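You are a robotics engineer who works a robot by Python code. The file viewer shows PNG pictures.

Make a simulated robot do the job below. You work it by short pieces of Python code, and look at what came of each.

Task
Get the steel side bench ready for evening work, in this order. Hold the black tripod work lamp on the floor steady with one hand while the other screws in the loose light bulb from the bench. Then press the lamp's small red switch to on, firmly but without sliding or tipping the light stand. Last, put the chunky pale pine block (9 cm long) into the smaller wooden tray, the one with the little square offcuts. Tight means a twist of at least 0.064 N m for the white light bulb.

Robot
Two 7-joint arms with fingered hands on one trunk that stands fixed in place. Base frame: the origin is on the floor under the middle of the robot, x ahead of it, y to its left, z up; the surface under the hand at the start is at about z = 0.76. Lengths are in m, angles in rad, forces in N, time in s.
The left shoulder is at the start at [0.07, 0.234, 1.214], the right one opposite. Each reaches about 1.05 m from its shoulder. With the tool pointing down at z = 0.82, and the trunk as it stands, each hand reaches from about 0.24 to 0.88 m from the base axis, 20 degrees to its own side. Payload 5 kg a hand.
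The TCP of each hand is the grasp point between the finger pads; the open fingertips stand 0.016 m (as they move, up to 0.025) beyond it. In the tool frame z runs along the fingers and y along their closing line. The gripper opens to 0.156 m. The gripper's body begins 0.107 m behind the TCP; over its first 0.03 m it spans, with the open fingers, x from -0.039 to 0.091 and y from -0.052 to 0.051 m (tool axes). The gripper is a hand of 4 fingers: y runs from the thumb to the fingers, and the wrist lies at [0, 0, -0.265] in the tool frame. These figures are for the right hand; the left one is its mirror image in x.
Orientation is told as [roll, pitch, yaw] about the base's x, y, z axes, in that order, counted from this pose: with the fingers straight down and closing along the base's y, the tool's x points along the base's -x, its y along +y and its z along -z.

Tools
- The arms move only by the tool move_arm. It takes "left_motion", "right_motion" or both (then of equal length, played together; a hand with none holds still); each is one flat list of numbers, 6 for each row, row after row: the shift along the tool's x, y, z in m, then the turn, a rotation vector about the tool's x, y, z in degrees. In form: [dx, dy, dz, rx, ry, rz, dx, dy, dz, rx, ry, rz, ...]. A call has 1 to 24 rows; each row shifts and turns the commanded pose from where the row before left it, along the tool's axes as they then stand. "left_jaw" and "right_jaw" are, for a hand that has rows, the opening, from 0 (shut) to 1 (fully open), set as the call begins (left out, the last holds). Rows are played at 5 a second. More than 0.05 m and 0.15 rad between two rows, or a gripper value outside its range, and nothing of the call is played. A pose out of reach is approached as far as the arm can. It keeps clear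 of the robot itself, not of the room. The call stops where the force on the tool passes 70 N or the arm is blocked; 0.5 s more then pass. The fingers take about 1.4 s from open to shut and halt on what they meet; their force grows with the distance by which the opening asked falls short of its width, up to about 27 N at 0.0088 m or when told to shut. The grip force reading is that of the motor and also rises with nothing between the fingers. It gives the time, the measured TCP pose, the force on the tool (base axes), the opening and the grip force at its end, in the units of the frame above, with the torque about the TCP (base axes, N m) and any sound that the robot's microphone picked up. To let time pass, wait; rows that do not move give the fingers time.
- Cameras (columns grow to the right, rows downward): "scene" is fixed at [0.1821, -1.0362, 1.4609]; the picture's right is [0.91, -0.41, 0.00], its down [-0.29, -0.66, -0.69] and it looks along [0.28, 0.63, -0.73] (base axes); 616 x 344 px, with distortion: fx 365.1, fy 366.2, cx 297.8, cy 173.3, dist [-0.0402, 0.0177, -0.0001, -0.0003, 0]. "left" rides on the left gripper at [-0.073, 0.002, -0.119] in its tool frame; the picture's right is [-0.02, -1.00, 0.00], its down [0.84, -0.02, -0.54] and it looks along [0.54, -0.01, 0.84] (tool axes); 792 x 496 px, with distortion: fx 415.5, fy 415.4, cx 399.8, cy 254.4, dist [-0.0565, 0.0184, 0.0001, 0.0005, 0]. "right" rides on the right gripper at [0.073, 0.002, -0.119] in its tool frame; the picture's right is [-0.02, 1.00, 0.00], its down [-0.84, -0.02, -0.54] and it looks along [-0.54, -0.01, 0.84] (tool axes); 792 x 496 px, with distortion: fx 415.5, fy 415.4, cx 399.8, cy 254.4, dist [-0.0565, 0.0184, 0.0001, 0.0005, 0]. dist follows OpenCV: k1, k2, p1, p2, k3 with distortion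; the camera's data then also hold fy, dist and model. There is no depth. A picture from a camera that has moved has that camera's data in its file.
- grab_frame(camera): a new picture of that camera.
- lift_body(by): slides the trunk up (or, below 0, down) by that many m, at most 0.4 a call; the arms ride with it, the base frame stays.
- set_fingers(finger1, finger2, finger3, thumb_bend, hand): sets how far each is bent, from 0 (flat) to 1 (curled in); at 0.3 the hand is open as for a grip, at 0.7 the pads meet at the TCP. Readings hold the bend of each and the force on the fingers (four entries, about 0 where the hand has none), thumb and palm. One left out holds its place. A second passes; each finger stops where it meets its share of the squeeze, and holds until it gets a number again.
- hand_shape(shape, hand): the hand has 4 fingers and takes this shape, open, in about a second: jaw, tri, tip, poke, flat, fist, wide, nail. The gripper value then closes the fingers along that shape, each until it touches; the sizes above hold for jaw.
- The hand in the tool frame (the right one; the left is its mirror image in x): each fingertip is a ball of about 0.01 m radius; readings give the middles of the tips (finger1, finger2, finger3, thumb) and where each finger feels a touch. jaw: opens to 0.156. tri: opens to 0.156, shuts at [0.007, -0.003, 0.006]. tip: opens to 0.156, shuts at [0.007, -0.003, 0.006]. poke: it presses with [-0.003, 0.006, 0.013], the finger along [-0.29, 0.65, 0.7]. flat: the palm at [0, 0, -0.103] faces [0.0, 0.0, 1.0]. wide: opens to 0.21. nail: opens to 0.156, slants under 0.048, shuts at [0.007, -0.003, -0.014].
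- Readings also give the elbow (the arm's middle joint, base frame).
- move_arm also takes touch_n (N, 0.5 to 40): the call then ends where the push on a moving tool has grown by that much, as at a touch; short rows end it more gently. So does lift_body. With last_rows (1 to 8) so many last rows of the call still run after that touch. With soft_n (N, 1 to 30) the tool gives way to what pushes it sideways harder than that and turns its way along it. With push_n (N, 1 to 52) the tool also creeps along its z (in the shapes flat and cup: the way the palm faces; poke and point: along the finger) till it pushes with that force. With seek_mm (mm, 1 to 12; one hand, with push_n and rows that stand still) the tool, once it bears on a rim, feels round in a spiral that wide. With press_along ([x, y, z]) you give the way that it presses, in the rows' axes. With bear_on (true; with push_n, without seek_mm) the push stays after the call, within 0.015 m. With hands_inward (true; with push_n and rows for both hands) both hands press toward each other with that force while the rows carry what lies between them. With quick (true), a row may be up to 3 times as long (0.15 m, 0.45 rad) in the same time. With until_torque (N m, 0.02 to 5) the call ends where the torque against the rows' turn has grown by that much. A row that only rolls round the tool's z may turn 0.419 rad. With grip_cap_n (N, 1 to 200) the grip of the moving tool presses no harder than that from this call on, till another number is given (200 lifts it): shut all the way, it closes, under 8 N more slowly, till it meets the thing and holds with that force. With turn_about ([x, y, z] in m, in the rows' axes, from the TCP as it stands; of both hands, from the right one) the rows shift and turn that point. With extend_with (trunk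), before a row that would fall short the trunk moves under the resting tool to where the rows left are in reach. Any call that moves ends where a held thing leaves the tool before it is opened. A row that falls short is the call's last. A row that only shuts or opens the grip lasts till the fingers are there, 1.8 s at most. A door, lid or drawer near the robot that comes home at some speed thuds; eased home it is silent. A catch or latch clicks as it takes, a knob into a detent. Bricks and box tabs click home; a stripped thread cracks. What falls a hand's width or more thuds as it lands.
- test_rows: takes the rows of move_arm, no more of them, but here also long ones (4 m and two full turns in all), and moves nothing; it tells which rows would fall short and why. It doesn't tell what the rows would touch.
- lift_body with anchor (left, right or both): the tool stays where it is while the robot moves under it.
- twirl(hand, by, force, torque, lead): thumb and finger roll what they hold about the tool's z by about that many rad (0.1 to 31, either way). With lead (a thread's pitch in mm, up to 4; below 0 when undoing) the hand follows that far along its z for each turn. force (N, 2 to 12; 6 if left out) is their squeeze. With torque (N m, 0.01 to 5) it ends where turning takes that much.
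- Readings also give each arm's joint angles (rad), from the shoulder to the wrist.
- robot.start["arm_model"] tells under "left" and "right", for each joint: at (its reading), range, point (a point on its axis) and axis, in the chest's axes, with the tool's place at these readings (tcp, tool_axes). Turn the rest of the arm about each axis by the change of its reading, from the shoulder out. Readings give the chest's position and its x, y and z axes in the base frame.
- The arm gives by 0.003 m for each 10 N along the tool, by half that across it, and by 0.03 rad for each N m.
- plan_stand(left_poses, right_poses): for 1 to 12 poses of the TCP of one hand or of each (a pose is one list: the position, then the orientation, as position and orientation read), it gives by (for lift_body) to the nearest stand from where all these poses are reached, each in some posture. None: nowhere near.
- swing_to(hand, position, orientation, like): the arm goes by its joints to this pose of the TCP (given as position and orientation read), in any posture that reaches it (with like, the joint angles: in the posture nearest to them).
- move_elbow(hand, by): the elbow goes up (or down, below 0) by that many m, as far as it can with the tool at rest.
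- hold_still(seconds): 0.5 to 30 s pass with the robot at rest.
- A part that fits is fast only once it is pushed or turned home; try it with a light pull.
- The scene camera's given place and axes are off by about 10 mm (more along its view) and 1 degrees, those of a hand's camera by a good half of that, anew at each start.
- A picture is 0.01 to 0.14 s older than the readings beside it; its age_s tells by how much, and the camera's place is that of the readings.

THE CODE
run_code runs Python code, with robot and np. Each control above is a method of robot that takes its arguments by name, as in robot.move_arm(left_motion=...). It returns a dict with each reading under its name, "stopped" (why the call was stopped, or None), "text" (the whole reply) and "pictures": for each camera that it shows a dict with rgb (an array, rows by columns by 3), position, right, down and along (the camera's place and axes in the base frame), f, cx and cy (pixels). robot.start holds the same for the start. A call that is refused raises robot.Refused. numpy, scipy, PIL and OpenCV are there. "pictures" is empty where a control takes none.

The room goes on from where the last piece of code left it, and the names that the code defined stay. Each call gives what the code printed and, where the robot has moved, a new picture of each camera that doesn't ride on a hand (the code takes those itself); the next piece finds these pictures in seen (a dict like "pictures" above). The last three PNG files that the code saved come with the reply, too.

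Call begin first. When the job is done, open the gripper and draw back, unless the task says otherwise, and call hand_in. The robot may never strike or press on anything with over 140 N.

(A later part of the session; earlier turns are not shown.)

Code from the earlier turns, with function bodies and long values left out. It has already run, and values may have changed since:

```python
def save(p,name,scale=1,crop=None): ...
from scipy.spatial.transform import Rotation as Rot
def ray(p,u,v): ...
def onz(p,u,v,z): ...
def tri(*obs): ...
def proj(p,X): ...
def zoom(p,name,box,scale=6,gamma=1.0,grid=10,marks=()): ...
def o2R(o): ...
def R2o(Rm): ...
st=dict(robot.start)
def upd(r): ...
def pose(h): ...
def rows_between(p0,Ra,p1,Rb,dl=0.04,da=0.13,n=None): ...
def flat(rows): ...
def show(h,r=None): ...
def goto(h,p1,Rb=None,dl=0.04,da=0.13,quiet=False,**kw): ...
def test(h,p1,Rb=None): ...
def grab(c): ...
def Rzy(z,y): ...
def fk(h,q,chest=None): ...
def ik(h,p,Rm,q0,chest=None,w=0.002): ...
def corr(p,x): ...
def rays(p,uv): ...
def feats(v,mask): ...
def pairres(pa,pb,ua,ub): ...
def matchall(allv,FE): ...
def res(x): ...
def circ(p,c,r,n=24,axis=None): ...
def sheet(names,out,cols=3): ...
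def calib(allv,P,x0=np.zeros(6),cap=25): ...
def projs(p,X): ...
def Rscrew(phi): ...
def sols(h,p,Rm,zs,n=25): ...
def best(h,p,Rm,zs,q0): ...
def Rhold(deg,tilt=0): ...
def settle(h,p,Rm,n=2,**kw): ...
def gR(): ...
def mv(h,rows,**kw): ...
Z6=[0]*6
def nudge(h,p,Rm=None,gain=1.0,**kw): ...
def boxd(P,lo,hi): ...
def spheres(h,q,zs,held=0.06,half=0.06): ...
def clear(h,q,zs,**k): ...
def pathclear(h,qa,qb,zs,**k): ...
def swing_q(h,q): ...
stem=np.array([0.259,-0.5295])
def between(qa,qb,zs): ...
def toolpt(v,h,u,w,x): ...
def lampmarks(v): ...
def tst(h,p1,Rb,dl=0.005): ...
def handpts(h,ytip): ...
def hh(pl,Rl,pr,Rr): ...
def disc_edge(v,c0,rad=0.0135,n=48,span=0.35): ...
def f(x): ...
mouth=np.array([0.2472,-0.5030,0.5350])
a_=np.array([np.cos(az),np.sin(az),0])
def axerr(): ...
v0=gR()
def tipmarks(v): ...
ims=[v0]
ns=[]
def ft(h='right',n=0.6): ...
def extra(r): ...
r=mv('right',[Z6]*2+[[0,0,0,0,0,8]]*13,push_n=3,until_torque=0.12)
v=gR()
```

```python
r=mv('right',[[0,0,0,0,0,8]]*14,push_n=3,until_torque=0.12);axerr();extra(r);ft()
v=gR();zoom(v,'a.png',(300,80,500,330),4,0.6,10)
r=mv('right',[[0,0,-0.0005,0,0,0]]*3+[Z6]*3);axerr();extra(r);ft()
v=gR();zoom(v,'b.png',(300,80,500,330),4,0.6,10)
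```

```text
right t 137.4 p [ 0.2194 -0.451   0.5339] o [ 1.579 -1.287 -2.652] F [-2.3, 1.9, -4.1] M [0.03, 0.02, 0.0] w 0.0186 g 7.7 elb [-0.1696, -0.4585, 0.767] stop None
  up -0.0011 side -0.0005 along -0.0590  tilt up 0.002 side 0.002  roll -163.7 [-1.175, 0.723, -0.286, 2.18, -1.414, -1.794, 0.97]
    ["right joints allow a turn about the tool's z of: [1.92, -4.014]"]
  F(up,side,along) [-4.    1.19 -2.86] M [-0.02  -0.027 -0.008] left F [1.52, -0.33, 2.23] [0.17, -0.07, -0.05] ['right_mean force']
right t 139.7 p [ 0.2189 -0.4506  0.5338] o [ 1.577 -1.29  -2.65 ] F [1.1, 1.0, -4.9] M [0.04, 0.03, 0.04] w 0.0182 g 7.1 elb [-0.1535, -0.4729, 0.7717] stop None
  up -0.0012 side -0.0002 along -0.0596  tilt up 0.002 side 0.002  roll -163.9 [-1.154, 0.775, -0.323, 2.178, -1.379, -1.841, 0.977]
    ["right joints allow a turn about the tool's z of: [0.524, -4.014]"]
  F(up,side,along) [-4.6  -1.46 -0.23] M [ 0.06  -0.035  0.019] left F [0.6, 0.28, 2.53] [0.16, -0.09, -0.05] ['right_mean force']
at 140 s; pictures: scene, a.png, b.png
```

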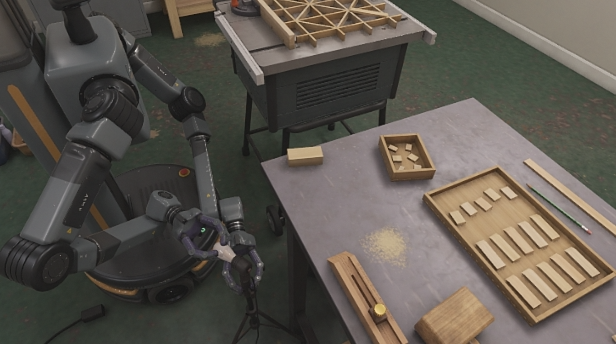

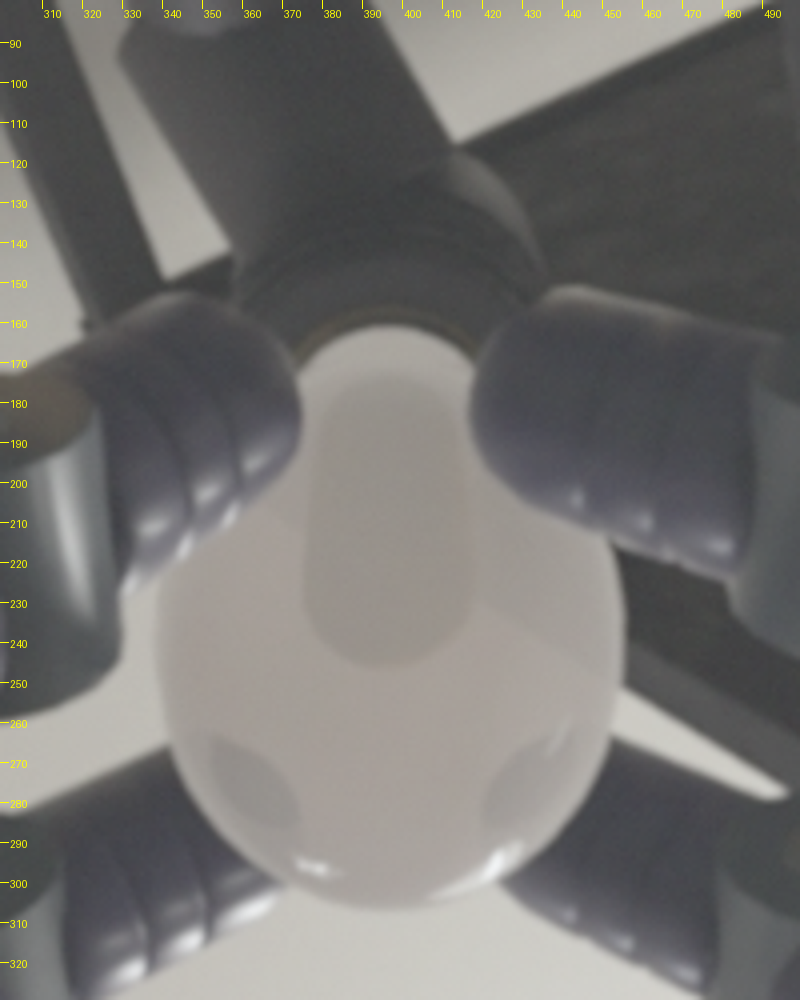

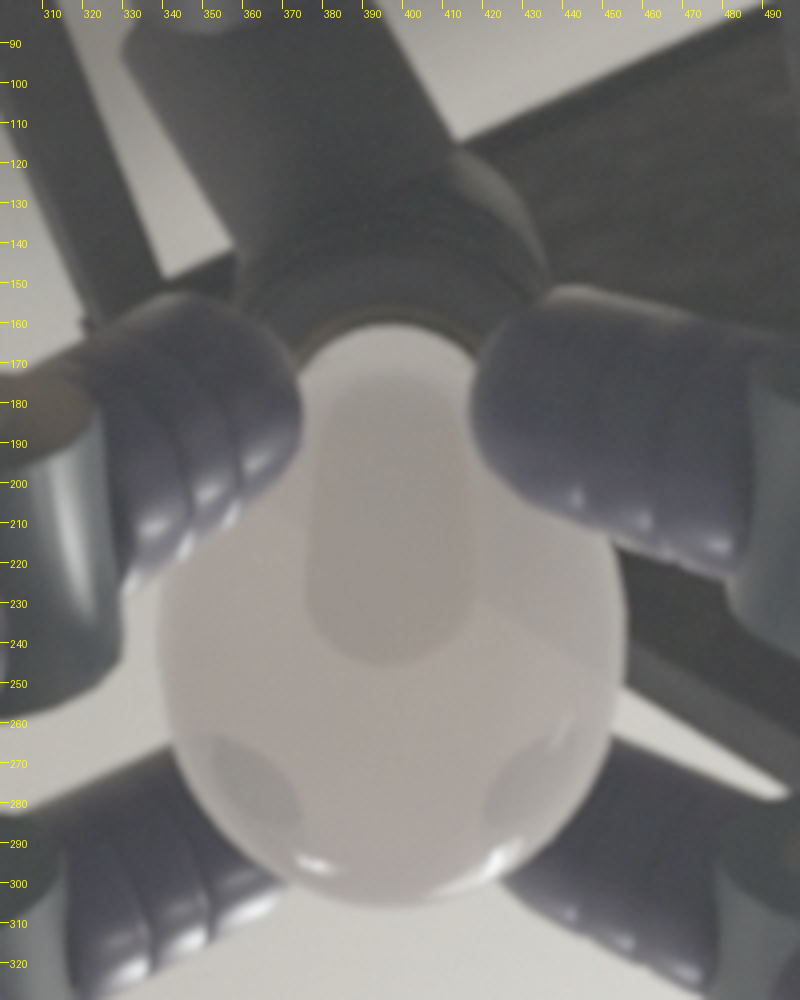

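```python
r=mv('right',[[-0.0003*-1,0,-0.0006,0,0,0]]*3+[Z6]*3);axerr();extra(r);ft()
v=gR();zoom(v,'b.png',(300,80,500,330),4,0.6,10)
```

```text
right t 142.0 p [ 0.2181 -0.4511  0.5345] o [ 1.581 -1.292 -2.656] F [0.4, -2.7, -1.0] M [-0.01, 0.01, 0.0] w 0.0179 g 7.1 elb [-0.1517, -0.4695, 0.7687] stop None
  up -0.0005 side 0.0007 along -0.0595  tilt up 0.003 side 0.004  roll -164.0 [-1.15, 0.773, -0.325, 2.176, -1.381, -1.841, 0.977]
    ["right joints allow a turn about the tool's z of: [0.524, -4.014]"]
  F(up,side,along) [-0.89  0.05  2.42] M [-0.02  -0.032 -0.017] left F [0.46, 0.74, 2.47] [0.17, -0.06, -0.08] ['right_mean force']
at 143 s; pictures: scene, b.png
```

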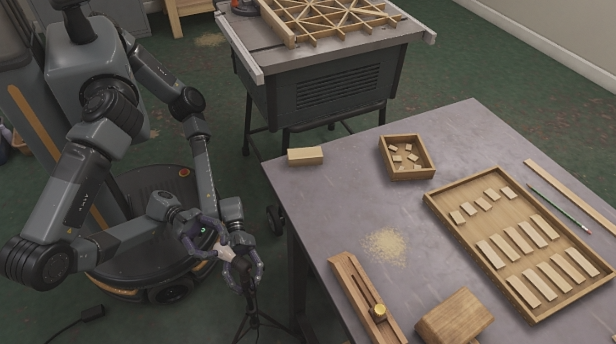

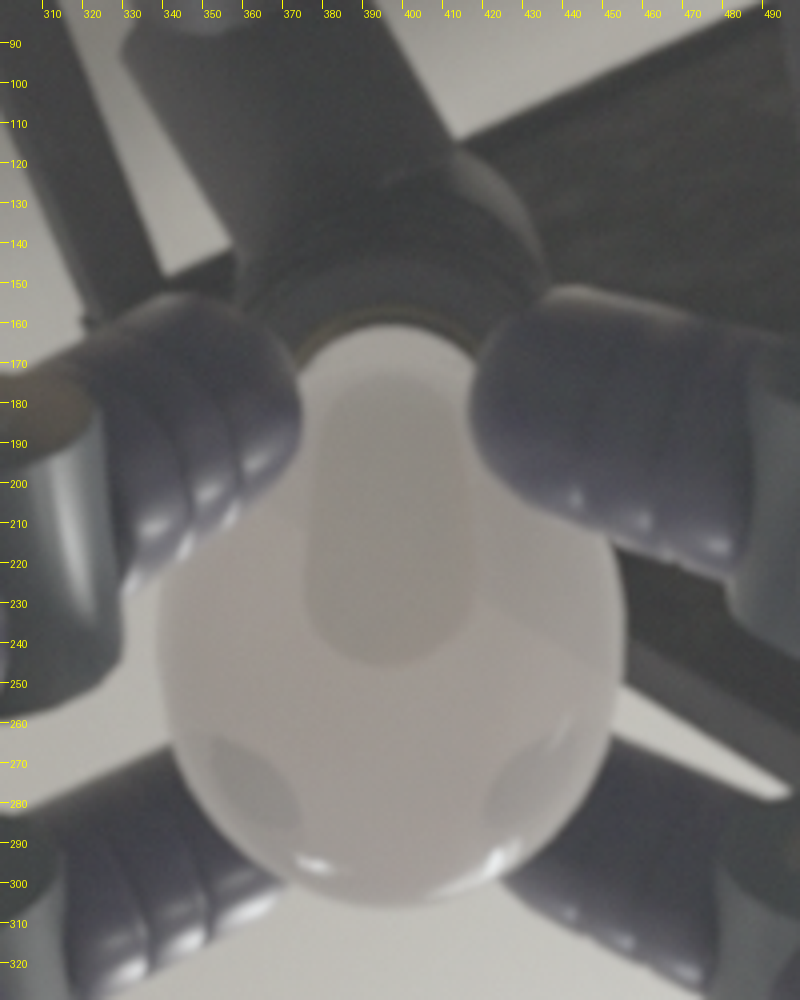

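```python
mv('right',[[0,0,0.0012,0,0,0]]+[Z6]*2)
mv('right',[Z6]*5,right_jaw=0.26);axerr();print(st['right_finger forces'])
v1=gR()
mv('right',[[0,0,0,0,0,-10]]*20+[Z6]*2,touch_n=3);axerr();ft()
v2=gR()
zoom(v1,'/tmp/z/0.bmp',(300,80,500,330),3.5,0.6,10);zoom(v2,'/tmp/z/1.bmp',(300,80,500,330),3.5,0.6,10);sheet(['/tmp/z/0.bmp','/tmp/z/1.bmp'],'a.png',2)
```

```text
right t 143.7 p [ 0.2183 -0.4513  0.5344] o [ 1.584 -1.292 -2.656] F [0.4, -1.9, 1.0] M [0.02, 0.01, 0.03] w 0.0179 g 7.4 elb [-0.1533, -0.4711, 0.7671] stop None
right t 145.7 p [ 0.2182 -0.4511  0.5343] o [ 1.583 -1.291 -2.658] F [0.7, 0.7, 0.7] M [0.03, 0.0, 0.01] w 0.0427 g 0.1 elb [-0.1538, -0.4729, 0.7692] stop None
  up -0.0007 side 0.0006 along -0.0594  tilt up 0.003 side 0.004  roll -164.0 [-1.15, 0.773, -0.325, 2.176, -1.381, -1.841, 0.977]
[0.0, 0.1, 0.1, 0.0, 0.0, 0.0]
right t 150.3 p [ 0.2177 -0.4506  0.5337] o [ 1.568  1.499 -2.644] F [-0.3, -0.2, -0.8] M [-0.01, -0.02, 0.02] w 0.0427 g 0.0 elb [-0.0962, -0.5142, 0.7694] stop None
  up -0.0013 side 0.0008 along -0.0601  tilt up -0.000 side -0.001  roll -4.1 [-1.045, 0.974, -0.482, 2.19, -1.23, -2.014, -2.461]
  F(up,side,along) [0.18 0.08 0.34] M [ 0.05  -0.036 -0.003] left F [0.63, -0.2, 1.9] [0.18, -0.05, -0.02] ['right_mean force']
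at 151 s; pictures: scene, a.png
```

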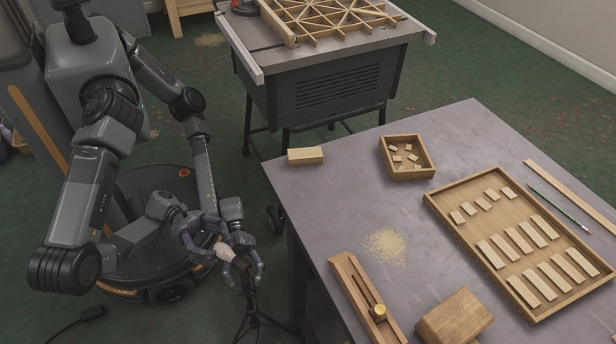

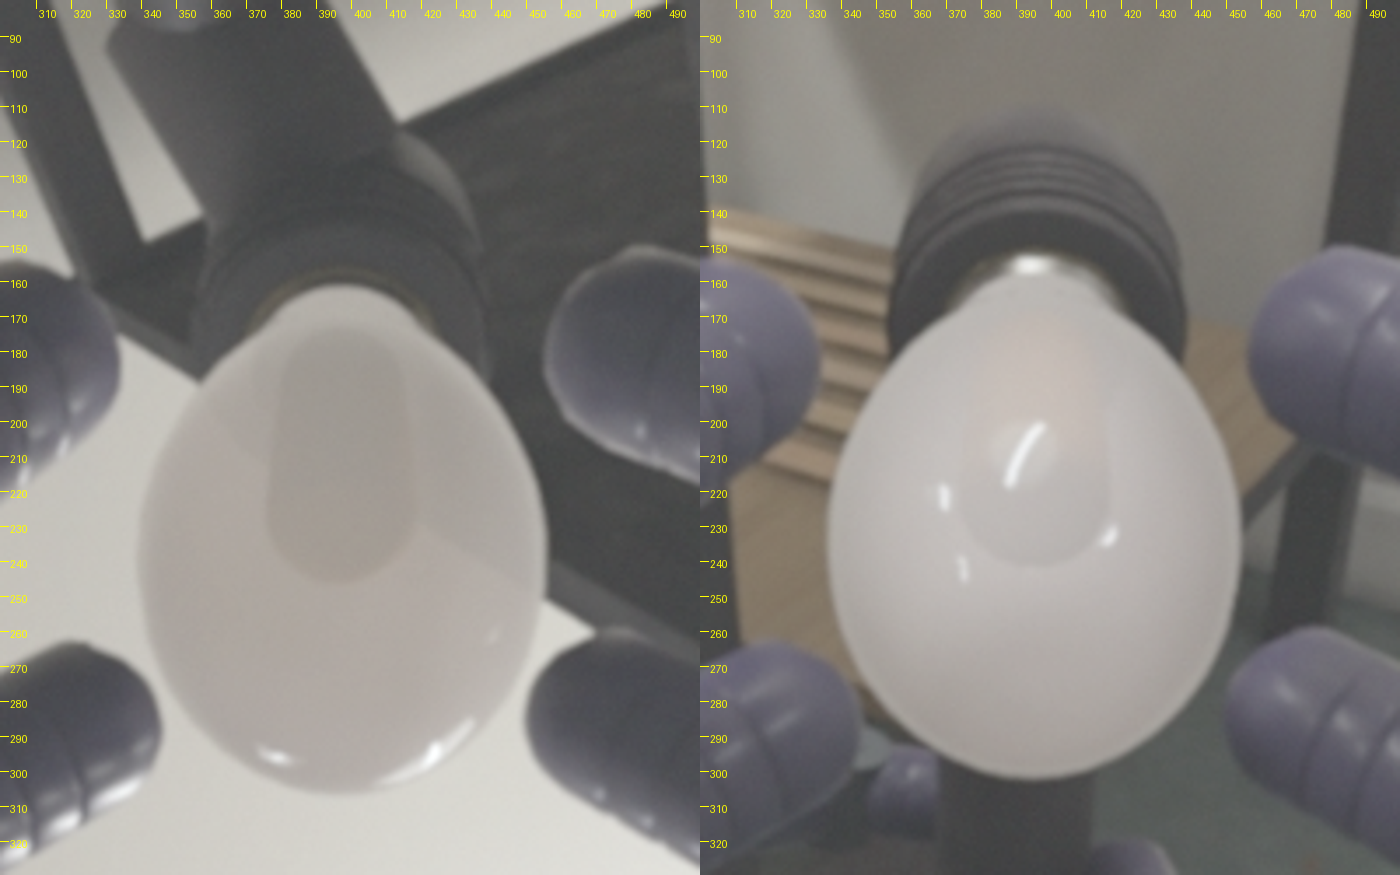

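```python
def tq(n=6):
    Ms=[];Fs=[]
    for i in range(n):
        upd(robot.hold_still(seconds=0.5));Ms.append(Rscrew(0).T@np.array(st['right_moment']));Fs.append(Rscrew(0).T@np.array(st['right_mean force']))
    print('  M',np.round(np.mean(Ms,0),3),'Mz',np.round(np.array(Ms)[:,2],2),'F',np.round(np.mean(Fs,0),2),'left',st['left_mean force'])
    return np.mean(Ms,0)[2]
mv('right',[[0.0013,-0.0004,0.0005,0,0,0]]+[Z6]*2)
mv('right',[Z6]*5,right_jaw=0.0,grip_cap_n=7);print(st['right_finger forces'],st.get('right_touch'));axerr();tq(3)
for k in range(2):
    r=mv('right',[[0,0,0,0,0,5]]*19,push_n=2,until_torque=0.09);axerr();extra(r);tq(4)
    if r['stopped']: break
v=gR();zoom(v,'a.png',(300,80,500,330),4,0.6,10)
```

```text
right t 151.6 p [ 0.217  -0.4507  0.5354] o [ 1.565  1.5   -2.647] F [0.5, 0.3, 0.6] M [-0.02, 0.0, -0.01] w 0.0427 g 0.1 elb [-0.0962, -0.5142, 0.7694] stop None
right t 154.0 p [ 0.2171 -0.451   0.5353] o [ 1.565  1.502 -2.649] F [0.2, -0.4, -0.3] M [0.03, 0.03, -0.01] w 0.0153 g 6.7 elb [-0.0962, -0.5142, 0.7694] stop None
[5.5, 7.4, 6.3, 0.0, 6.8, 0.1] [[0.0176, 0.0133, 0.0062], [-0.0169, 0.0141, 0.0074], [-0.0176, -0.0117, 0.0072], [0.0169, -0.0115, 0.0072]]
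  up 0.0003 side 0.0015 along -0.0601  tilt up -0.000 side 0.001  roll -3.9 [-1.045, 0.976, -0.478, 2.194, -1.229, -2.014, -2.463]
  M [-0.01  -0.013  0.003] Mz [-0.01 -0.01  0.03] F [-0.13  0.43  1.1 ] left [0.84, 0.68, 1.8]
right t 159.8 p [ 0.2189 -0.4519  0.5364] o [-1.57  -0.016  0.496] F [-4.0, -2.4, 0.9] M [-0.06, 0.05, 0.0] w 0.0164 g 7.5 elb [-0.1431, -0.4845, 0.7721] stop None
  up 0.0014 side 0.0004 along -0.0584  tilt up -0.001 side 0.003  roll 90.9 [-1.136, 0.824, -0.346, 2.189, -1.34, -1.881, -0.852]
    ["right joints allow a turn about the tool's z of: [3.84, -2.094]"]
  M [-0.022 -0.001 -0.008] Mz [-0.01 -0.02  0.   -0.  ] F [ 1.    3.76 -1.03] left [1.96, 0.45, 1.57]
right t 166.1 p [ 0.2192 -0.4523  0.5351] o [ 1.565 -1.461 -2.639] F [-2.5, -0.6, 0.0] M [0.04, 0.01, -0.06] w 0.0161 g 7.4 elb [-0.1615, -0.4615, 0.7689] stop None
  up 0.0001 side 0.0003 along -0.0579  tilt up -0.001 side 0.002  roll -173.7 [-1.176, 0.735, -0.284, 2.185, -1.403, -1.798, 0.799]
    ["right joints allow a turn about the tool's z of: [2.094, -3.84]"]
  M [-0.028 -0.032 -0.028] Mz [-0.04 -0.03 -0.03 -0.02] F [ 0.14  2.98 -1.12] left [2.01, -0.22, 1.68]
at 168 s; pictures: scene, a.png
```

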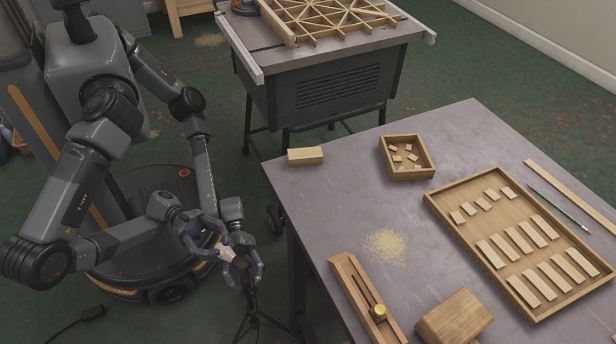

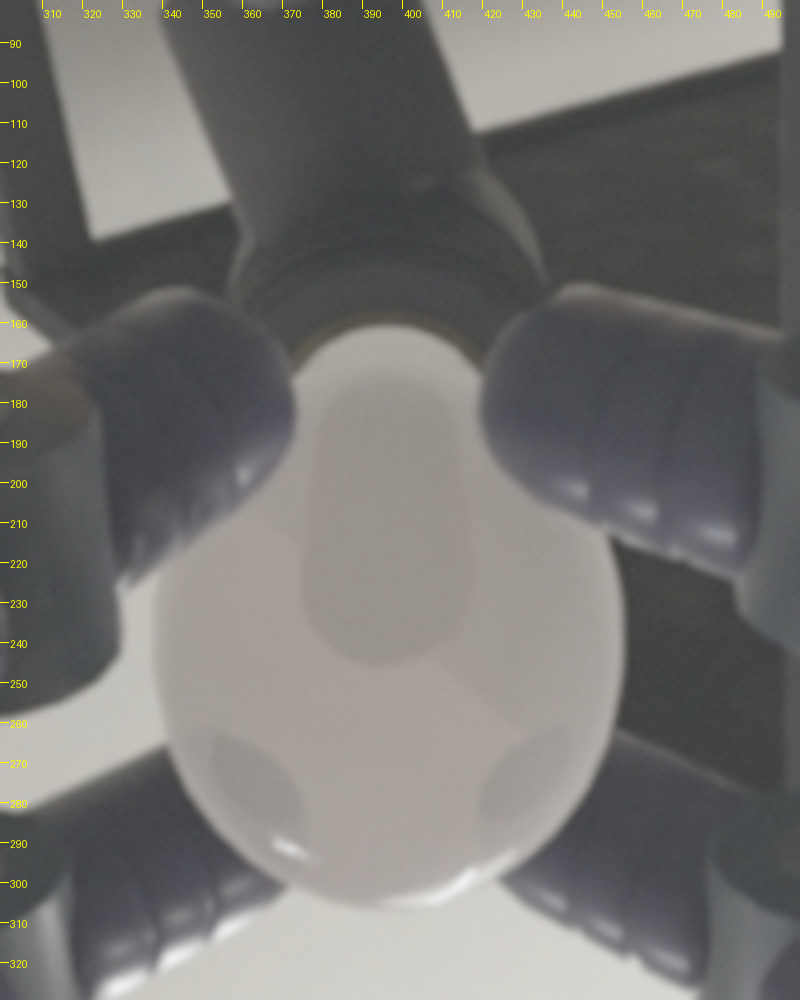

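```python
def regrip(back=19):
    mv('right',[Z6]*4,right_jaw=0.26)
    r=mv('right',[[0,0,0,0,0,-10]]*back+[Z6]*2,touch_n=3);axerr()
    v=gR();zoom(v,'b.png',(300,80,500,330),3.5,0.6,10)
regrip()
```

```text
right t 169.9 p [ 0.2197 -0.4532  0.5362] o [ 1.586 -1.46  -2.658] F [0.1, -0.5, 0.8] M [-0.01, -0.01, 0.0] w 0.0404 g 0.0 elb [-0.1578, -0.4667, 0.7696] stop None
right t 174.3 p [ 0.2196 -0.4535  0.5357] o [ 1.504  1.5   -2.71 ] F [-0.4, 0.2, 0.0] M [0.01, -0.01, 0.01] w 0.0404 g 0.1 elb [-0.0945, -0.519, 0.7744] stop None
  up 0.0007 side 0.0005 along -0.0567  tilt up -0.005 side 0.001  roll -4.0 [-1.051, 0.983, -0.469, 2.197, -1.22, -2.009, -2.459]
at 174 s; pictures: scene, b.png
```

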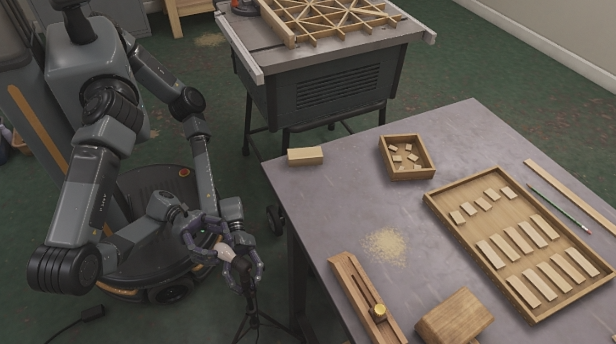

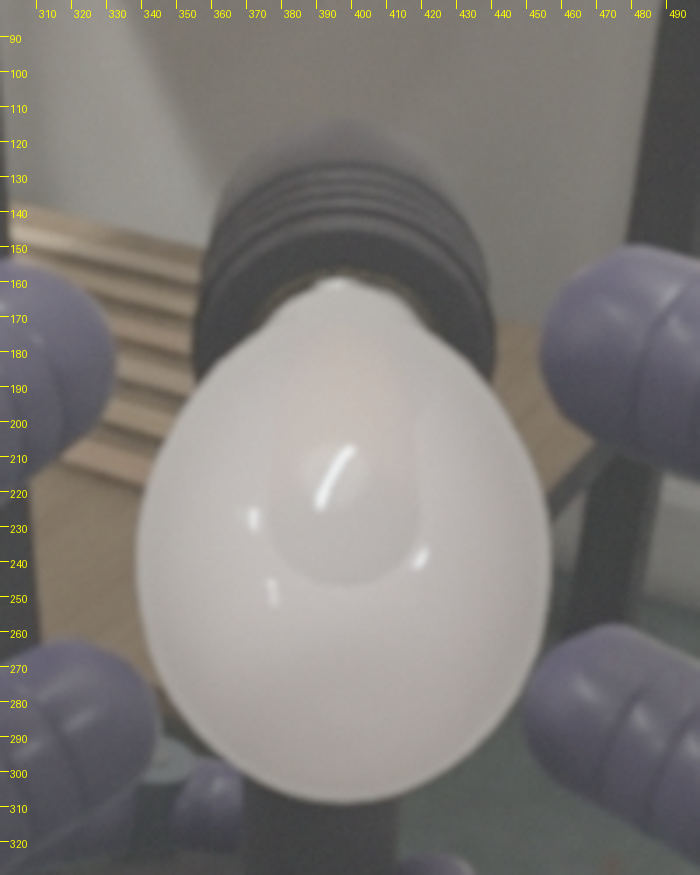

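```python
mv('right',[[0,0.0006,-0.0003,0,0,0]]+[Z6]*1)
mv('right',[Z6]*5,right_jaw=0.0,grip_cap_n=7);print(st['right_finger forces']);axerr();tq(4)
for k in range(4):
    r=mv('right',[[0,0,0,0,0,4]]*12,push_n=2,until_torque=0.09);axerr();extra(r);m=tq(5)
    if r['stopped'] or m<-0.07: break
v=gR();zoom(v,'a.png',(300,80,500,330),4,0.6,10)
```

```text
right t 174.8 p [ 0.2188 -0.4532  0.5342] o [ 1.513  1.505 -2.7  ] F [-0.2, -0.7, -0.5] M [0.0, -0.01, 0.01] w 0.0404 g 0.1 elb [-0.0956, -0.5188, 0.7737] stop None
right t 176.9 p [ 0.2195 -0.4524  0.5343] o [ 1.503  1.502 -2.71 ] F [0.8, -1.1, -1.0] M [-0.01, 0.0, 0.01] w 0.0191 g 6.8 elb [-0.0939, -0.5159, 0.7764] stop None
[4.9, 6.1, 5.0, 0.1, 5.4, 0.0]
  up -0.0007 side 0.0001 along -0.0577  tilt up -0.005 side -0.000  roll -3.9 [-1.052, 0.983, -0.469, 2.196, -1.22, -2.009, -2.454]
  M [-0.012 -0.009 -0.001] Mz [ 0.01  0.01 -0.01 -0.01] F [0.11 0.79 0.6 ] left [1.06, -0.58, 1.42]
right t 181.8 p [ 0.22   -0.4529  0.5344] o [-1.573  0.8    0.502] F [-1.1, -0.5, 0.0] M [-0.01, 0.04, -0.02] w 0.0191 g 6.8 elb [-0.1197, -0.5015, 0.7717] stop None
  up -0.0006 side -0.0001 along -0.0570  tilt up 0.002 side -0.004  roll 44.2 [-1.105, 0.906, -0.398, 2.187, -1.286, -1.939, -1.639]
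    ["right joints allow a turn about the tool's z of: [4.538, -1.396]"]
  M [ 0.018 -0.024 -0.007] Mz [ 0.01 -0.   -0.02 -0.01 -0.01] F [ 0.69  0.66 -0.85] left [0.73, -0.32, 1.37]
right t 187.3 p [ 0.2201 -0.4543  0.5354] o [-1.568 -0.032  0.501] F [-0.5, 1.7, 0.4] M [-0.01, 0.0, -0.01] w 0.0181 g 5.7 elb [-0.1403, -0.4839, 0.7732] stop None
  up 0.0004 side 0.0005 along -0.0557  tilt up -0.003 side -0.002  roll 91.8 [-1.145, 0.827, -0.337, 2.187, -1.339, -1.871, -0.829]
    ["right joints allow a turn about the tool's z of: [3.84, -2.094]"]
  M [0.008 0.052 0.012] Mz [-0.01  0.05  0.03 -0.01  0.  ] F [ 0.34  0.15 -1.05] left [1.19, -0.53, 1.56]
right t 192.3 p [ 0.2202 -0.4546  0.5355] o [-1.576 -0.551  0.503] F [-0.6, 0.8, 1.8] M [-0.04, -0.02, 0.0] w 0.0182 g 6.9 elb [-0.152, -0.4751, 0.7719] stop stopped in row 8 (right hand): the torque grew by the amount asked; the commanded pose is now the measured one
  up 0.0005 side 0.0005 along -0.0554  tilt up 0.004 side -0.001  roll 121.6 [-1.159, 0.778, -0.307, 2.182, -1.374, -1.834, -0.321]
    ["right joints allow a turn about the tool's z of: [3.316, -2.618]", 'stopped in row 8 (right hand): the torque grew by the amount asked; the commanded pose is now the measured one']
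  M [ 0.02   0.005 -0.007] Mz [ 0.   -0.01 -0.01  0.02 -0.04] F [ 0.41  0.05 -1.3 ] left [0.15, -0.15, 0.71]
at 195 s; pictures: scene, a.png
```

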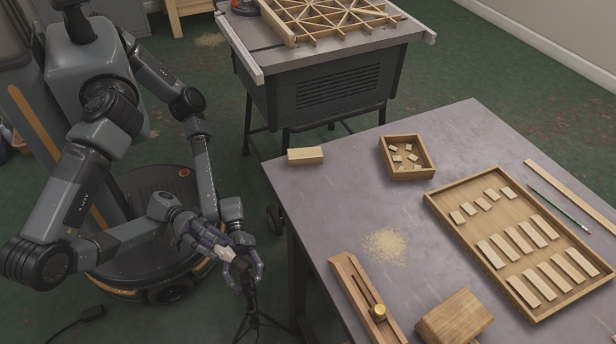

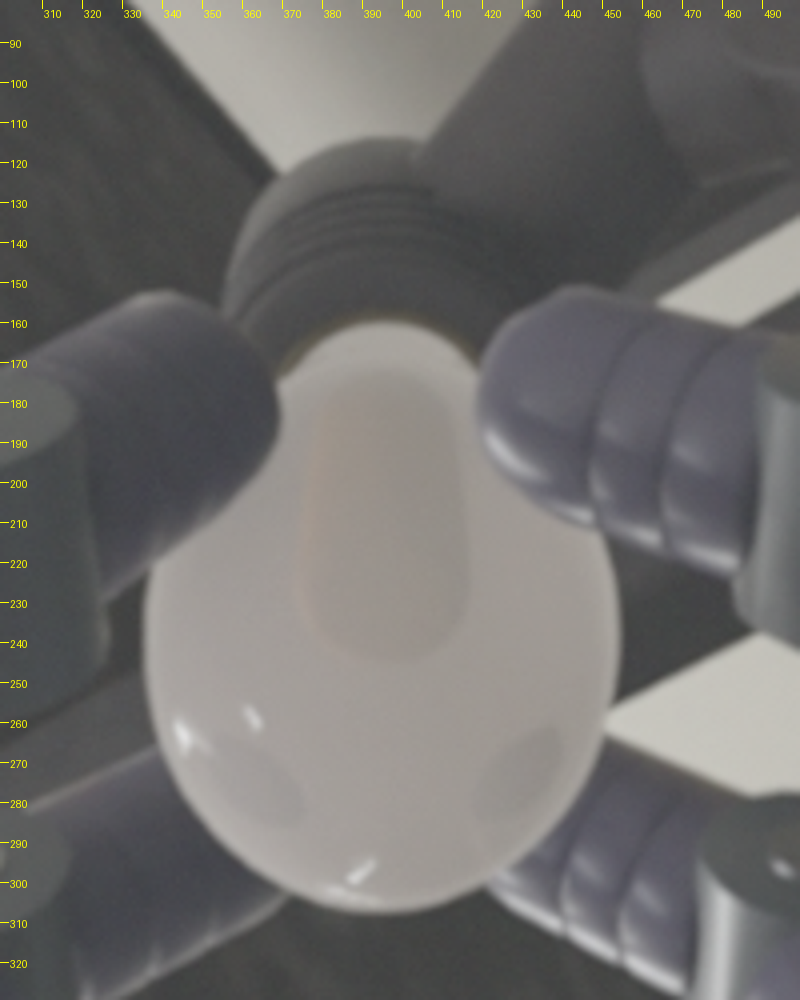

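```python
for k in range(10):
    r=mv('right',[[0,0,0,0,0,1.0]]+[Z6]);axerr();m=tq(6)
    if r['stopped'] or m<-0.085: break
extra(r);print(st['right_finger forces'],st.get('right_touch'))
```

```text
right t 195.7 p [ 0.2203 -0.4546  0.5353] o [-1.579 -0.563  0.505] F [-0.7, 0.0, 0.2] M [-0.02, 0.07, 0.01] w 0.0188 g 7.5 elb [-0.1551, -0.4749, 0.7705] stop None
  up 0.0003 side 0.0004 along -0.0554  tilt up 0.007 side -0.001  roll 122.3 [-1.157, 0.777, -0.307, 2.18, -1.375, -1.833, -0.311]
  M [ 0.007  0.041 -0.102] Mz [-0.13 -0.08 -0.09 -0.11 -0.12 -0.08] F [ 1.18  0.29 -0.35] left [-0.1, 0.14, 1.25]
    ["right joints allow a turn about the tool's z of: [3.316, -2.618]"]
[8.2, 7.3, 9.8, 0.0, 8.7, 0.1] [[0.0164, 0.0129, 0.0062], [-0.0163, 0.0124, 0.0058], [-0.0158, -0.0129, 0.0059], [0.0164, -0.0129, 0.0065]]
at 199 s; pictures: scene
```

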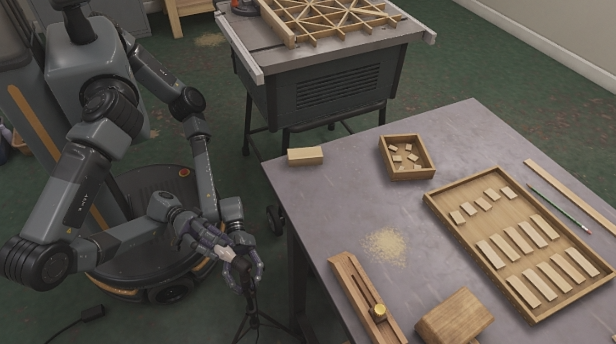

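```python
m1=tq(12)
mv('right',[[0,0,0,0,0,-0.6]]+[Z6]);tq(3)
mv('right',[Z6]*5,right_jaw=0.32);m0=tq(10);print('net twist',m1-m0)
v=gR();zoom(v,'a.png',(300,80,500,330),4,0.6,10)
```

```text
M [ 0.012  0.027 -0.077] Mz [-0.09 -0.07 -0.11 -0.09 -0.02 -0.07 -0.06 -0.08 -0.06 -0.08 -0.09 -0.09] F [ 1.51  0.17 -0.44] left [-0.53, 0.08, 1.04]
right t 205.8 p [ 0.2202 -0.4547  0.5355] o [-1.58  -0.558  0.506] F [0.2, -1.0, 0.0] M [-0.04, 0.02, -0.01] w 0.019 g 6.3 elb [-0.1527, -0.4744, 0.7714] stop None
  M [ 0.027  0.004 -0.014] Mz [-0.01 -0.03  0.  ] F [ 0.75  0.29 -0.54] left [-0.26, -0.2, 1.43]
right t 209.3 p [ 0.2202 -0.4547  0.5354] o [-1.578 -0.558  0.504] F [0.0, -0.1, 0.1] M [0.01, -0.02, -0.02] w 0.052 g 0.1 elb [-0.151, -0.4715, 0.771] stop None
  M [0.008 0.01  0.005] Mz [ 0.04  0.   -0.   -0.03  0.01  0.01  0.    0.   -0.    0.01] F [ 0.03  0.17 -0.  ] left [-0.54, -0.04, 1.18]
net twist -0.08122883630033677
at 214 s; pictures: scene, a.png
```

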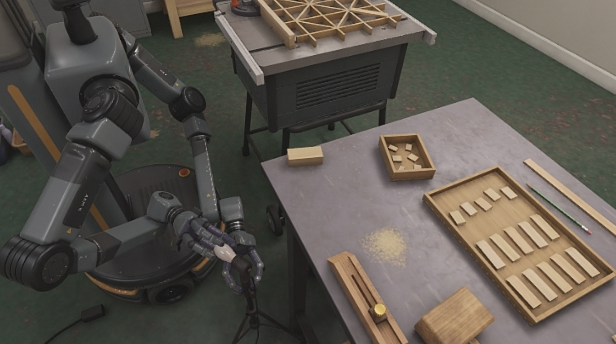

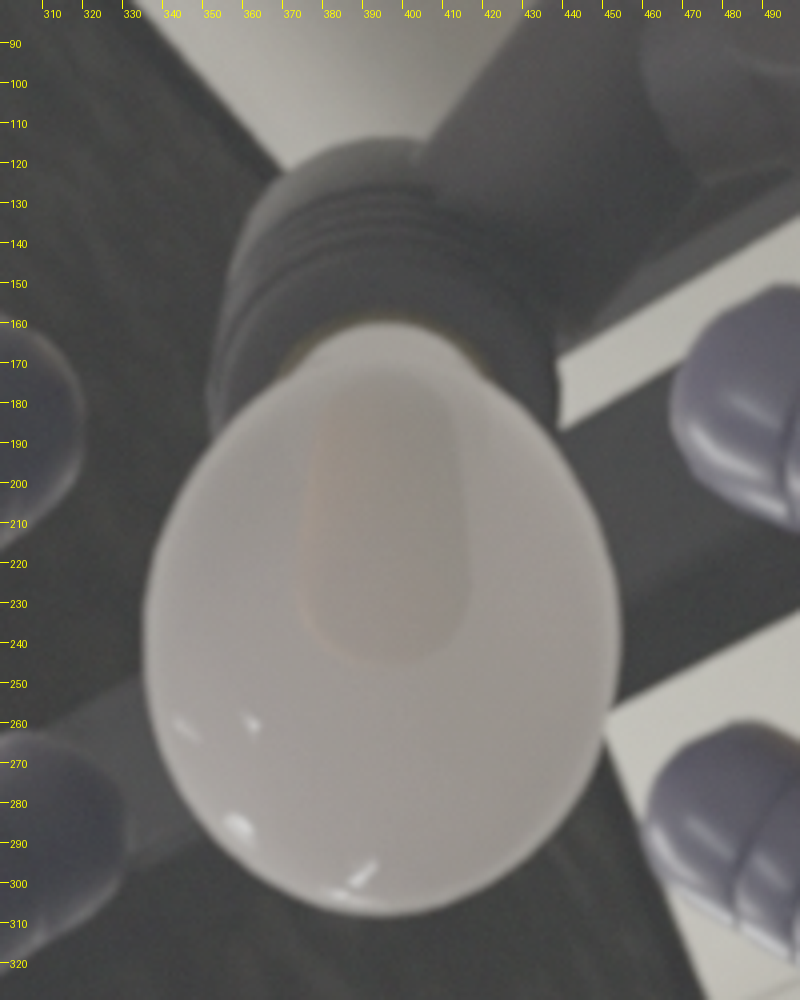

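```python
mv('right',[Z6]*2,right_jaw=0.28)
mv('right',[[0,0,0,0,0,-10]]*9+[Z6],touch_n=3);axerr()
print(robot.test_rows(right_motion=flat([[0,0,-0.01,0,0,0]]*9))['text'].split('\n')[0])
mv('right',[[0,0,-0.01,0,0,0]]*7+[Z6]*2,touch_n=3);axerr()
v=gR();zoom(v,'a.png',(0,0,792,496),1.5,0.7,50)
```

```text
right t 215.7 p [ 0.2202 -0.4547  0.5354] o [-1.578 -0.558  0.504] F [-0.4, -0.1, -0.6] M [0.0, -0.02, -0.01] w 0.0431 g 0.1 elb [-0.151, -0.4715, 0.771] stop None
right t 217.9 p [ 0.2207 -0.455   0.5349] o [-1.582  1.019  0.491] F [0.7, 0.1, 0.2] M [0.01, 0.01, -0.04] w 0.043 g 0.1 elb [-0.1199, -0.4972, 0.7739] stop None
  up -0.0001 side 0.0003 along -0.0548  tilt up 0.006 side -0.001  roll 31.6 [-1.108, 0.895, -0.387, 2.187, -1.292, -1.934, -1.864]
every row is in reach
right t 221.3 p [ 0.1869 -0.3938  0.5354] o [-1.581  1.016  0.489] F [0.0, -0.4, -0.5] M [0.0, 0.03, 0.02] w 0.043 g 0.0 elb [-0.1415, -0.4678, 0.7422] stop None
  up 0.0004 side 0.0007 along -0.1247  tilt up 0.005 side 0.001  roll 31.8 [-1.037, 0.784, -0.565, 2.161, -1.45, -2.005, -1.918]
at 221 s; pictures: scene, a.png
```

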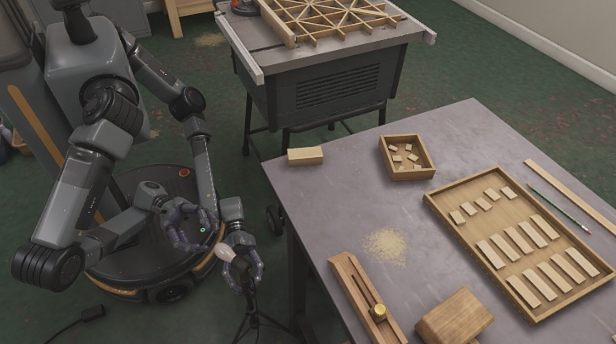

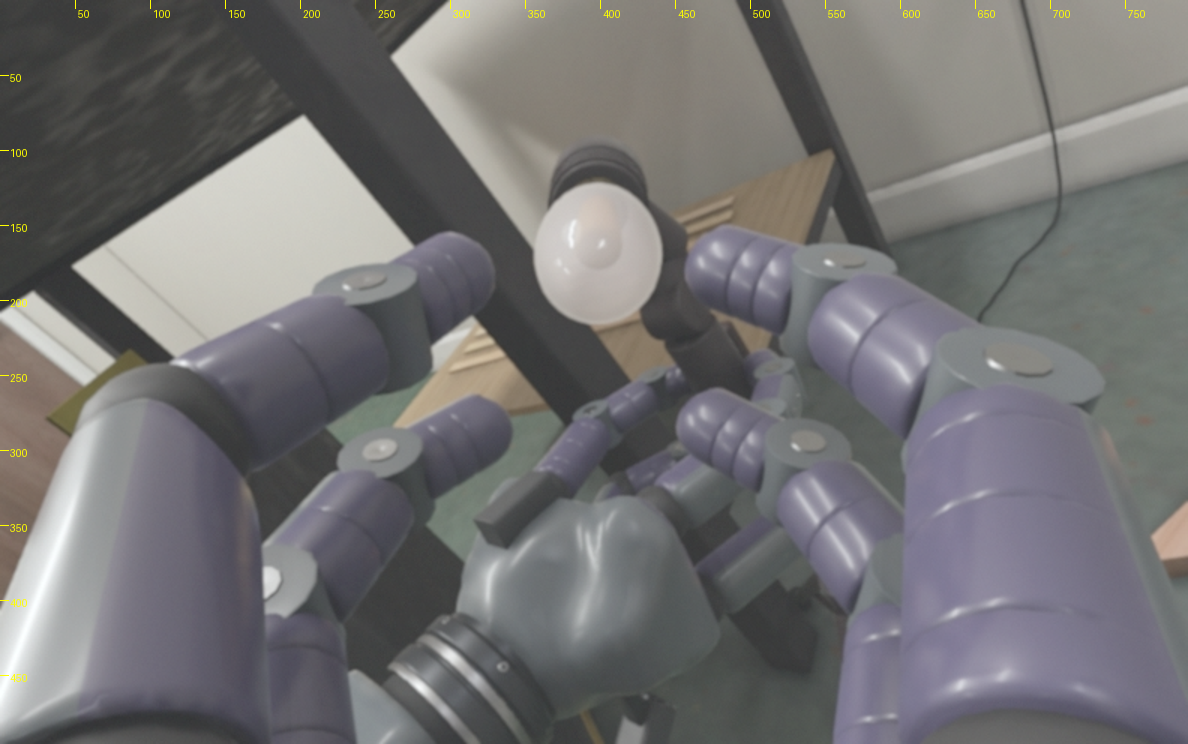

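```python
zs=0.902
qLh=np.array(st['left_joint angles'])
ft_=np.array([-0.29,0.65,0.70]);ft_/=np.linalg.norm(ft_);tip_t=np.array([-0.003,0.006,0.013])
sw=np.array([0.2745,-0.553,0.540])
LS=spheres('left',qLh,zs,held=0.01)
lampS=np.array([np.r_[mouth+t*a_,0.024] for t in np.linspace(-0.035,0.058,5)]+[np.r_[stem,z,0.035] for z in np.arange(0.2,0.51,0.03)])
HP=handpts('right',0.03)
def rs(q):
    a,b,pts,axs=fk('right',q,[0,0,zs]);S=[]
    for t in np.linspace(0,1,5): S.append(np.r_[pts[1]+(pts[3]-pts[1])*t,0.075])
    for t in np.linspace(0,1,6): S.append(np.r_[pts[3]+(pts[4]+axs[4]*((pts[5]-pts[4])@axs[4])-pts[3])*t,0.055])
    S.append(np.r_[pts[5],0.075])
    for z,r in ((-0.2,0.05),(-0.14,0.065),(-0.08,0.075),(-0.04,0.07),(-0.01,0.045)): S.append(np.r_[a+b[:,2]*z,r])
    S.append(np.r_[a+b@np.array([0.075,0,-0.125]),0.025])
    return np.array(S)
def clr(q):
    S=rs(q);P=S[:,:3];r=S[:,3]
    sd=lambda B:(np.linalg.norm(P[:,None]-B[None,:,:3],axis=2)-r[:,None]-B[:,3]).min()
    return dict(bench=min((boxd(P,[0.38,-1.8,0.71],[1.13,-0.38,0.80])-r).min(),(boxd(P,[0.40,-1.8,0],[1.13,-0.55,0.75])-r).min()),saw=(boxd(P,[0.46,-0.16,0.0],[1.2,0.8,0.93])-r).min(),
      lamp=sd(lampS),left=sd(LS),col=(boxd(P[3:],[-0.2,-0.08,0],[-0.04,0.08,zs])-r[3:]).min(),chest=(boxd(P[7:],[-0.15,-0.15,zs-0.2],[0.17,0.15,zs+0.2])-r[7:]).min(),
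      selfup=(np.linalg.norm(P[11:,None]-P[None,:3],axis=2)-r[11:,None]-0.075).min(),base=(P[:,2]-r).min()-0.32,wall=(P[:,1]-r).min()+1.0)
qnow=np.array(st['right_joint angles']);print({k:round(float(v),3) for k,v in clr(qnow).items()})
cands=[]
for zaz in (30,60,90,115):
  for el in (20,40,60):
    zt=np.array([np.cos(np.radians(zaz))*np.cos(np.radians(el)),np.sin(np.radians(zaz))*np.cos(np.radians(el)),-np.sin(np.radians(el))])
    bestR=max((Rzy(zt,[0,0,1])@Rot.from_rotvec([0,0,ph]).as_matrix() for ph in np.radians(np.arange(0,360,5))),key=lambda M:(M@ft_)@a_)
    ang=np.degrees(np.arccos((bestR@ft_)@a_));p=sw-bestR@tip_t-0.01*a_
    for q0 in ([0,1.5,-1.5,1.8,0,1.3,0],[-0.5,1.5,-0.5,1.8,-1.5,1.3,0],[0,1.5,-1.5,1.8,2,-1.3,0],[0,1.5,-1.5,1.8,-2,-1.3,0]):
        q,e=ik('right',p,bestR,np.array(q0,float),[0,0,zs],w=0.001)
        q,e,m,elb=best('right',p,bestR,zs,q)
        if e<0.002 and m>0.05 and abs(q[6])<2.9:
            c=clr(q);cands.append((zaz,el,ang,q,bestR));print(len(cands)-1,zaz,el,round(ang),np.round(q,2),round(m,2),np.round(elb,2),'bench %.3f'%c['bench'],'cam',np.round(bestR[:,0],2))
```

```text
{'bench': 0.205, 'saw': 0.276, 'lamp': 0.007, 'left': -0.009, 'col': 0.055, 'chest': 0.093, 'selfup': 0.164, 'base': 0.106, 'wall': 0.456}
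0 30 20 43 [ 0.26  2.09 -1.84  1.94  0.87  1.29 -1.89] 0.48 [ 0.02 -0.55  1.04] bench 0.091 cam [-0.06 -0.52 -0.85]
1 30 20 43 [ 0.07  2.08 -1.72  1.95  0.96  1.35 -1.94] 0.49 [ 0.06 -0.56  1.04] bench 0.091 cam [-0.06 -0.52 -0.85]
2 30 20 43 [-0.    2.05 -1.51  1.67 -2.18 -1.38  1.5 ] 0.51 [ 0.07 -0.56  1.04] bench 0.091 cam [-0.06 -0.52 -0.85]
3 30 40 43 [ 0.22  2.32 -1.71  2.13  0.77  0.9  -1.74] 0.24 [ 0.02 -0.51  1.11] bench 0.083 cam [-0.29 -0.66 -0.69]
4 30 40 43 [ 0.24  2.32 -1.72  2.13  0.75  0.89 -1.72] 0.24 [ 0.01 -0.51  1.11] bench 0.083 cam [-0.29 -0.66 -0.69]
5 30 40 43 [ 1.21  2.48 -1.81  2.08  2.7  -0.79  2.59] 0.08 [-0.17 -0.47  0.99] bench 0.083 cam [-0.29 -0.66 -0.69]
6 30 40 43 [ 0.06  2.3  -1.42  1.89 -2.37 -0.98  1.69] 0.27 [ 0.06 -0.52  1.11] bench 0.083 cam [-0.29 -0.66 -0.69]
7 30 60 44 [ 0.73  2.44 -1.76  2.11 -0.32  0.58 -0.74] 0.13 [-0.1  -0.49  1.08] bench 0.070 cam [-0.47 -0.76 -0.45]
8 30 60 44 [ 0.73  2.44 -1.76  2.11 -0.32  0.58 -0.74] 0.13 [-0.1  -0.49  1.08] bench 0.070 cam [-0.47 -0.76 -0.45]
9 30 60 44 [ 0.73  2.44 -1.76  2.11 -0.32  0.58 -0.74] 0.13 [-0.1  -0.49  1.08] bench 0.070 cam [-0.47 -0.76 -0.45]
10 30 60 44 [ 0.02  2.49 -1.2   2.08 -2.66 -0.62  2.08] 0.07 [ 0.08 -0.47  1.16] bench 0.070 cam [-0.47 -0.76 -0.45]
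11 60 20 15 [ 0.43  1.92 -1.79  1.52  0.33  1.49 -1.39] 0.52 [ 0.03 -0.57  0.98] bench 0.070 cam [-0.02 -0.38 -0.93]
12 60 20 15 [ 0.29  1.92 -1.7   1.53  0.38  1.5  -1.43] 0.5 [ 0.04 -0.57  0.99] bench 0.070 cam [-0.02 -0.38 -0.93]
13 60 20 15 [ 1.9   2.29 -2.11  1.56  2.56 -1.58  2.66] 0.28 [-0.12 -0.52  0.82] bench 0.070 cam [-0.02 -0.38 -0.93]
14 60 20 15 [-0.52  1.99 -0.98  1.35 -2.46 -1.64  1.8 ] 0.36 [ 0.14 -0.57  0.99] bench 0.070 cam [-0.02 -0.38 -0.93]
15 60 40 21 [ 0.56  2.14 -1.74  1.73  0.03  1.14 -1.08] 0.42 [-0.02 -0.55  1.04] bench 0.066 cam [-0.24 -0.6  -0.76]
16 60 40 21 [ 0.56  2.14 -1.74  1.73  0.03  1.14 -1.08] 0.42 [-0.02 -0.55  1.04] bench 0.066 cam [-0.24 -0.6  -0.76]
17 60 40 21 [ 1.42  2.26 -1.82  1.83  2.5  -1.27  2.81] 0.31 [-0.13 -0.52  0.92] bench 0.066 cam [-0.24 -0.6  -0.76]
18 60 40 21 [-0.44  2.26 -1.06  1.62 -2.49 -1.31  1.89] 0.31 [ 0.17 -0.52  1.08] bench 0.066 cam [-0.24 -0.6  -0.76]
19 60 60 29 [ 0.89  2.28 -1.71  1.87 -0.61  0.96 -0.37] 0.29 [-0.09 -0.52  1.03] bench 0.061 cam [-0.51 -0.7  -0.5 ]
20 60 60 29 [ 0.89  2.28 -1.71  1.87 -0.61  0.96 -0.37] 0.29 [-0.09 -0.52  1.03] bench 0.061 cam [-0.51 -0.7  -0.5 ]
21 60 60 29 [-0.28  2.47 -1.03  1.89 -2.69 -0.9   2.26] 0.1 [ 0.16 -0.47  1.14] bench 0.047 cam [-0.51 -0.7  -0.5 ]
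22 90 20 11 [-0.42  1.79 -0.91  1.19  0.05  1.79 -1.12] 0.22 [ 0.11 -0.58  0.94] bench 0.040 cam [-0.17 -0.34 -0.93]
23 90 20 11 [-0.43  1.79 -0.9   1.19  0.05  1.79 -1.13] 0.22 [ 0.11 -0.58  0.94] bench 0.040 cam [-0.17 -0.34 -0.93]
24 90 20 11 [ 1.79  1.8  -2.26  1.26  2.66 -1.86  2.66] 0.15 [ 0.02 -0.58  0.87] bench 0.006 cam [-0.17 -0.34 -0.93]
25 90 20 11 [-1.03  2.04 -0.44  1.11 -2.75 -1.85  2.07] 0.12 [ 0.21 -0.55  0.95] bench -0.004 cam [-0.17 -0.34 -0.93]
26 90 40 2 [ 0.28  1.96 -1.37  1.47 -0.23  1.43 -0.69] 0.58 [ 0.05 -0.57  1.  ] bench 0.022 cam [-0.42 -0.58 -0.69]
27 90 40 2 [ 0.23  1.97 -1.35  1.47 -0.21  1.43 -0.71] 0.58 [ 0.05 -0.57  1.01] bench 0.022 cam [-0.42 -0.58 -0.69]
28 90 40 2 [-0.84  2.34 -0.77  1.42 -2.62 -1.51  2.19] 0.22 [ 0.26 -0.5   1.04] bench -0.025 cam [-0.42 -0.58 -0.69]
29 90 60 19 [ 0.74  2.12 -1.53  1.71 -0.7   1.2  -0.18] 0.45 [-0.03 -0.55  1.02] bench 0.023 cam [-0.57 -0.71 -0.41]
30 90 60 19 [ 0.55  2.14 -1.44  1.73 -0.57  1.14 -0.26] 0.42 [-0.01 -0.55  1.04] bench 0.023 cam [-0.57 -0.71 -0.41]
31 115 40 5 [-0.3   1.97 -0.84  1.36 -0.35  1.56 -0.32] 0.45 [ 0.12 -0.57  1.  ] bench -0.066 cam [-0.65 -0.66 -0.38]
32 115 40 5 [-0.37  2.01 -0.82  1.37 -0.3   1.54 -0.35] 0.46 [ 0.14 -0.56  1.01] bench -0.066 cam [-0.65 -0.66 -0.38]
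33 115 40 5 [-1.02  2.48 -0.64  1.36 -2.77 -1.56  2.59] 0.09 [ 0.31 -0.47  1.02] bench -0.066 cam [-0.65 -0.66 -0.38]
34 115 60 15 [ 0.46  2.04 -1.25  1.65 -0.77  1.31 -0.03] 0.52 [ 0.02 -0.56  1.02] bench -0.036 cam [-0.6  -0.76 -0.25]
35 115 60 15 [ 0.3   2.08 -1.18  1.66 -0.67  1.26 -0.09] 0.48 [ 0.04 -0.55  1.04] bench -0.036 cam [-0.6  -0.76 -0.25]
36 115 60 15 [ 0.82  2.01 -1.28  1.91  2.19 -1.4  -2.78] 0.55 [-0.01 -0.56  0.99] bench -0.036 cam [-0.6  -0.76 -0.25]
at 221 s; pictures: none, as the robot has not moved
```

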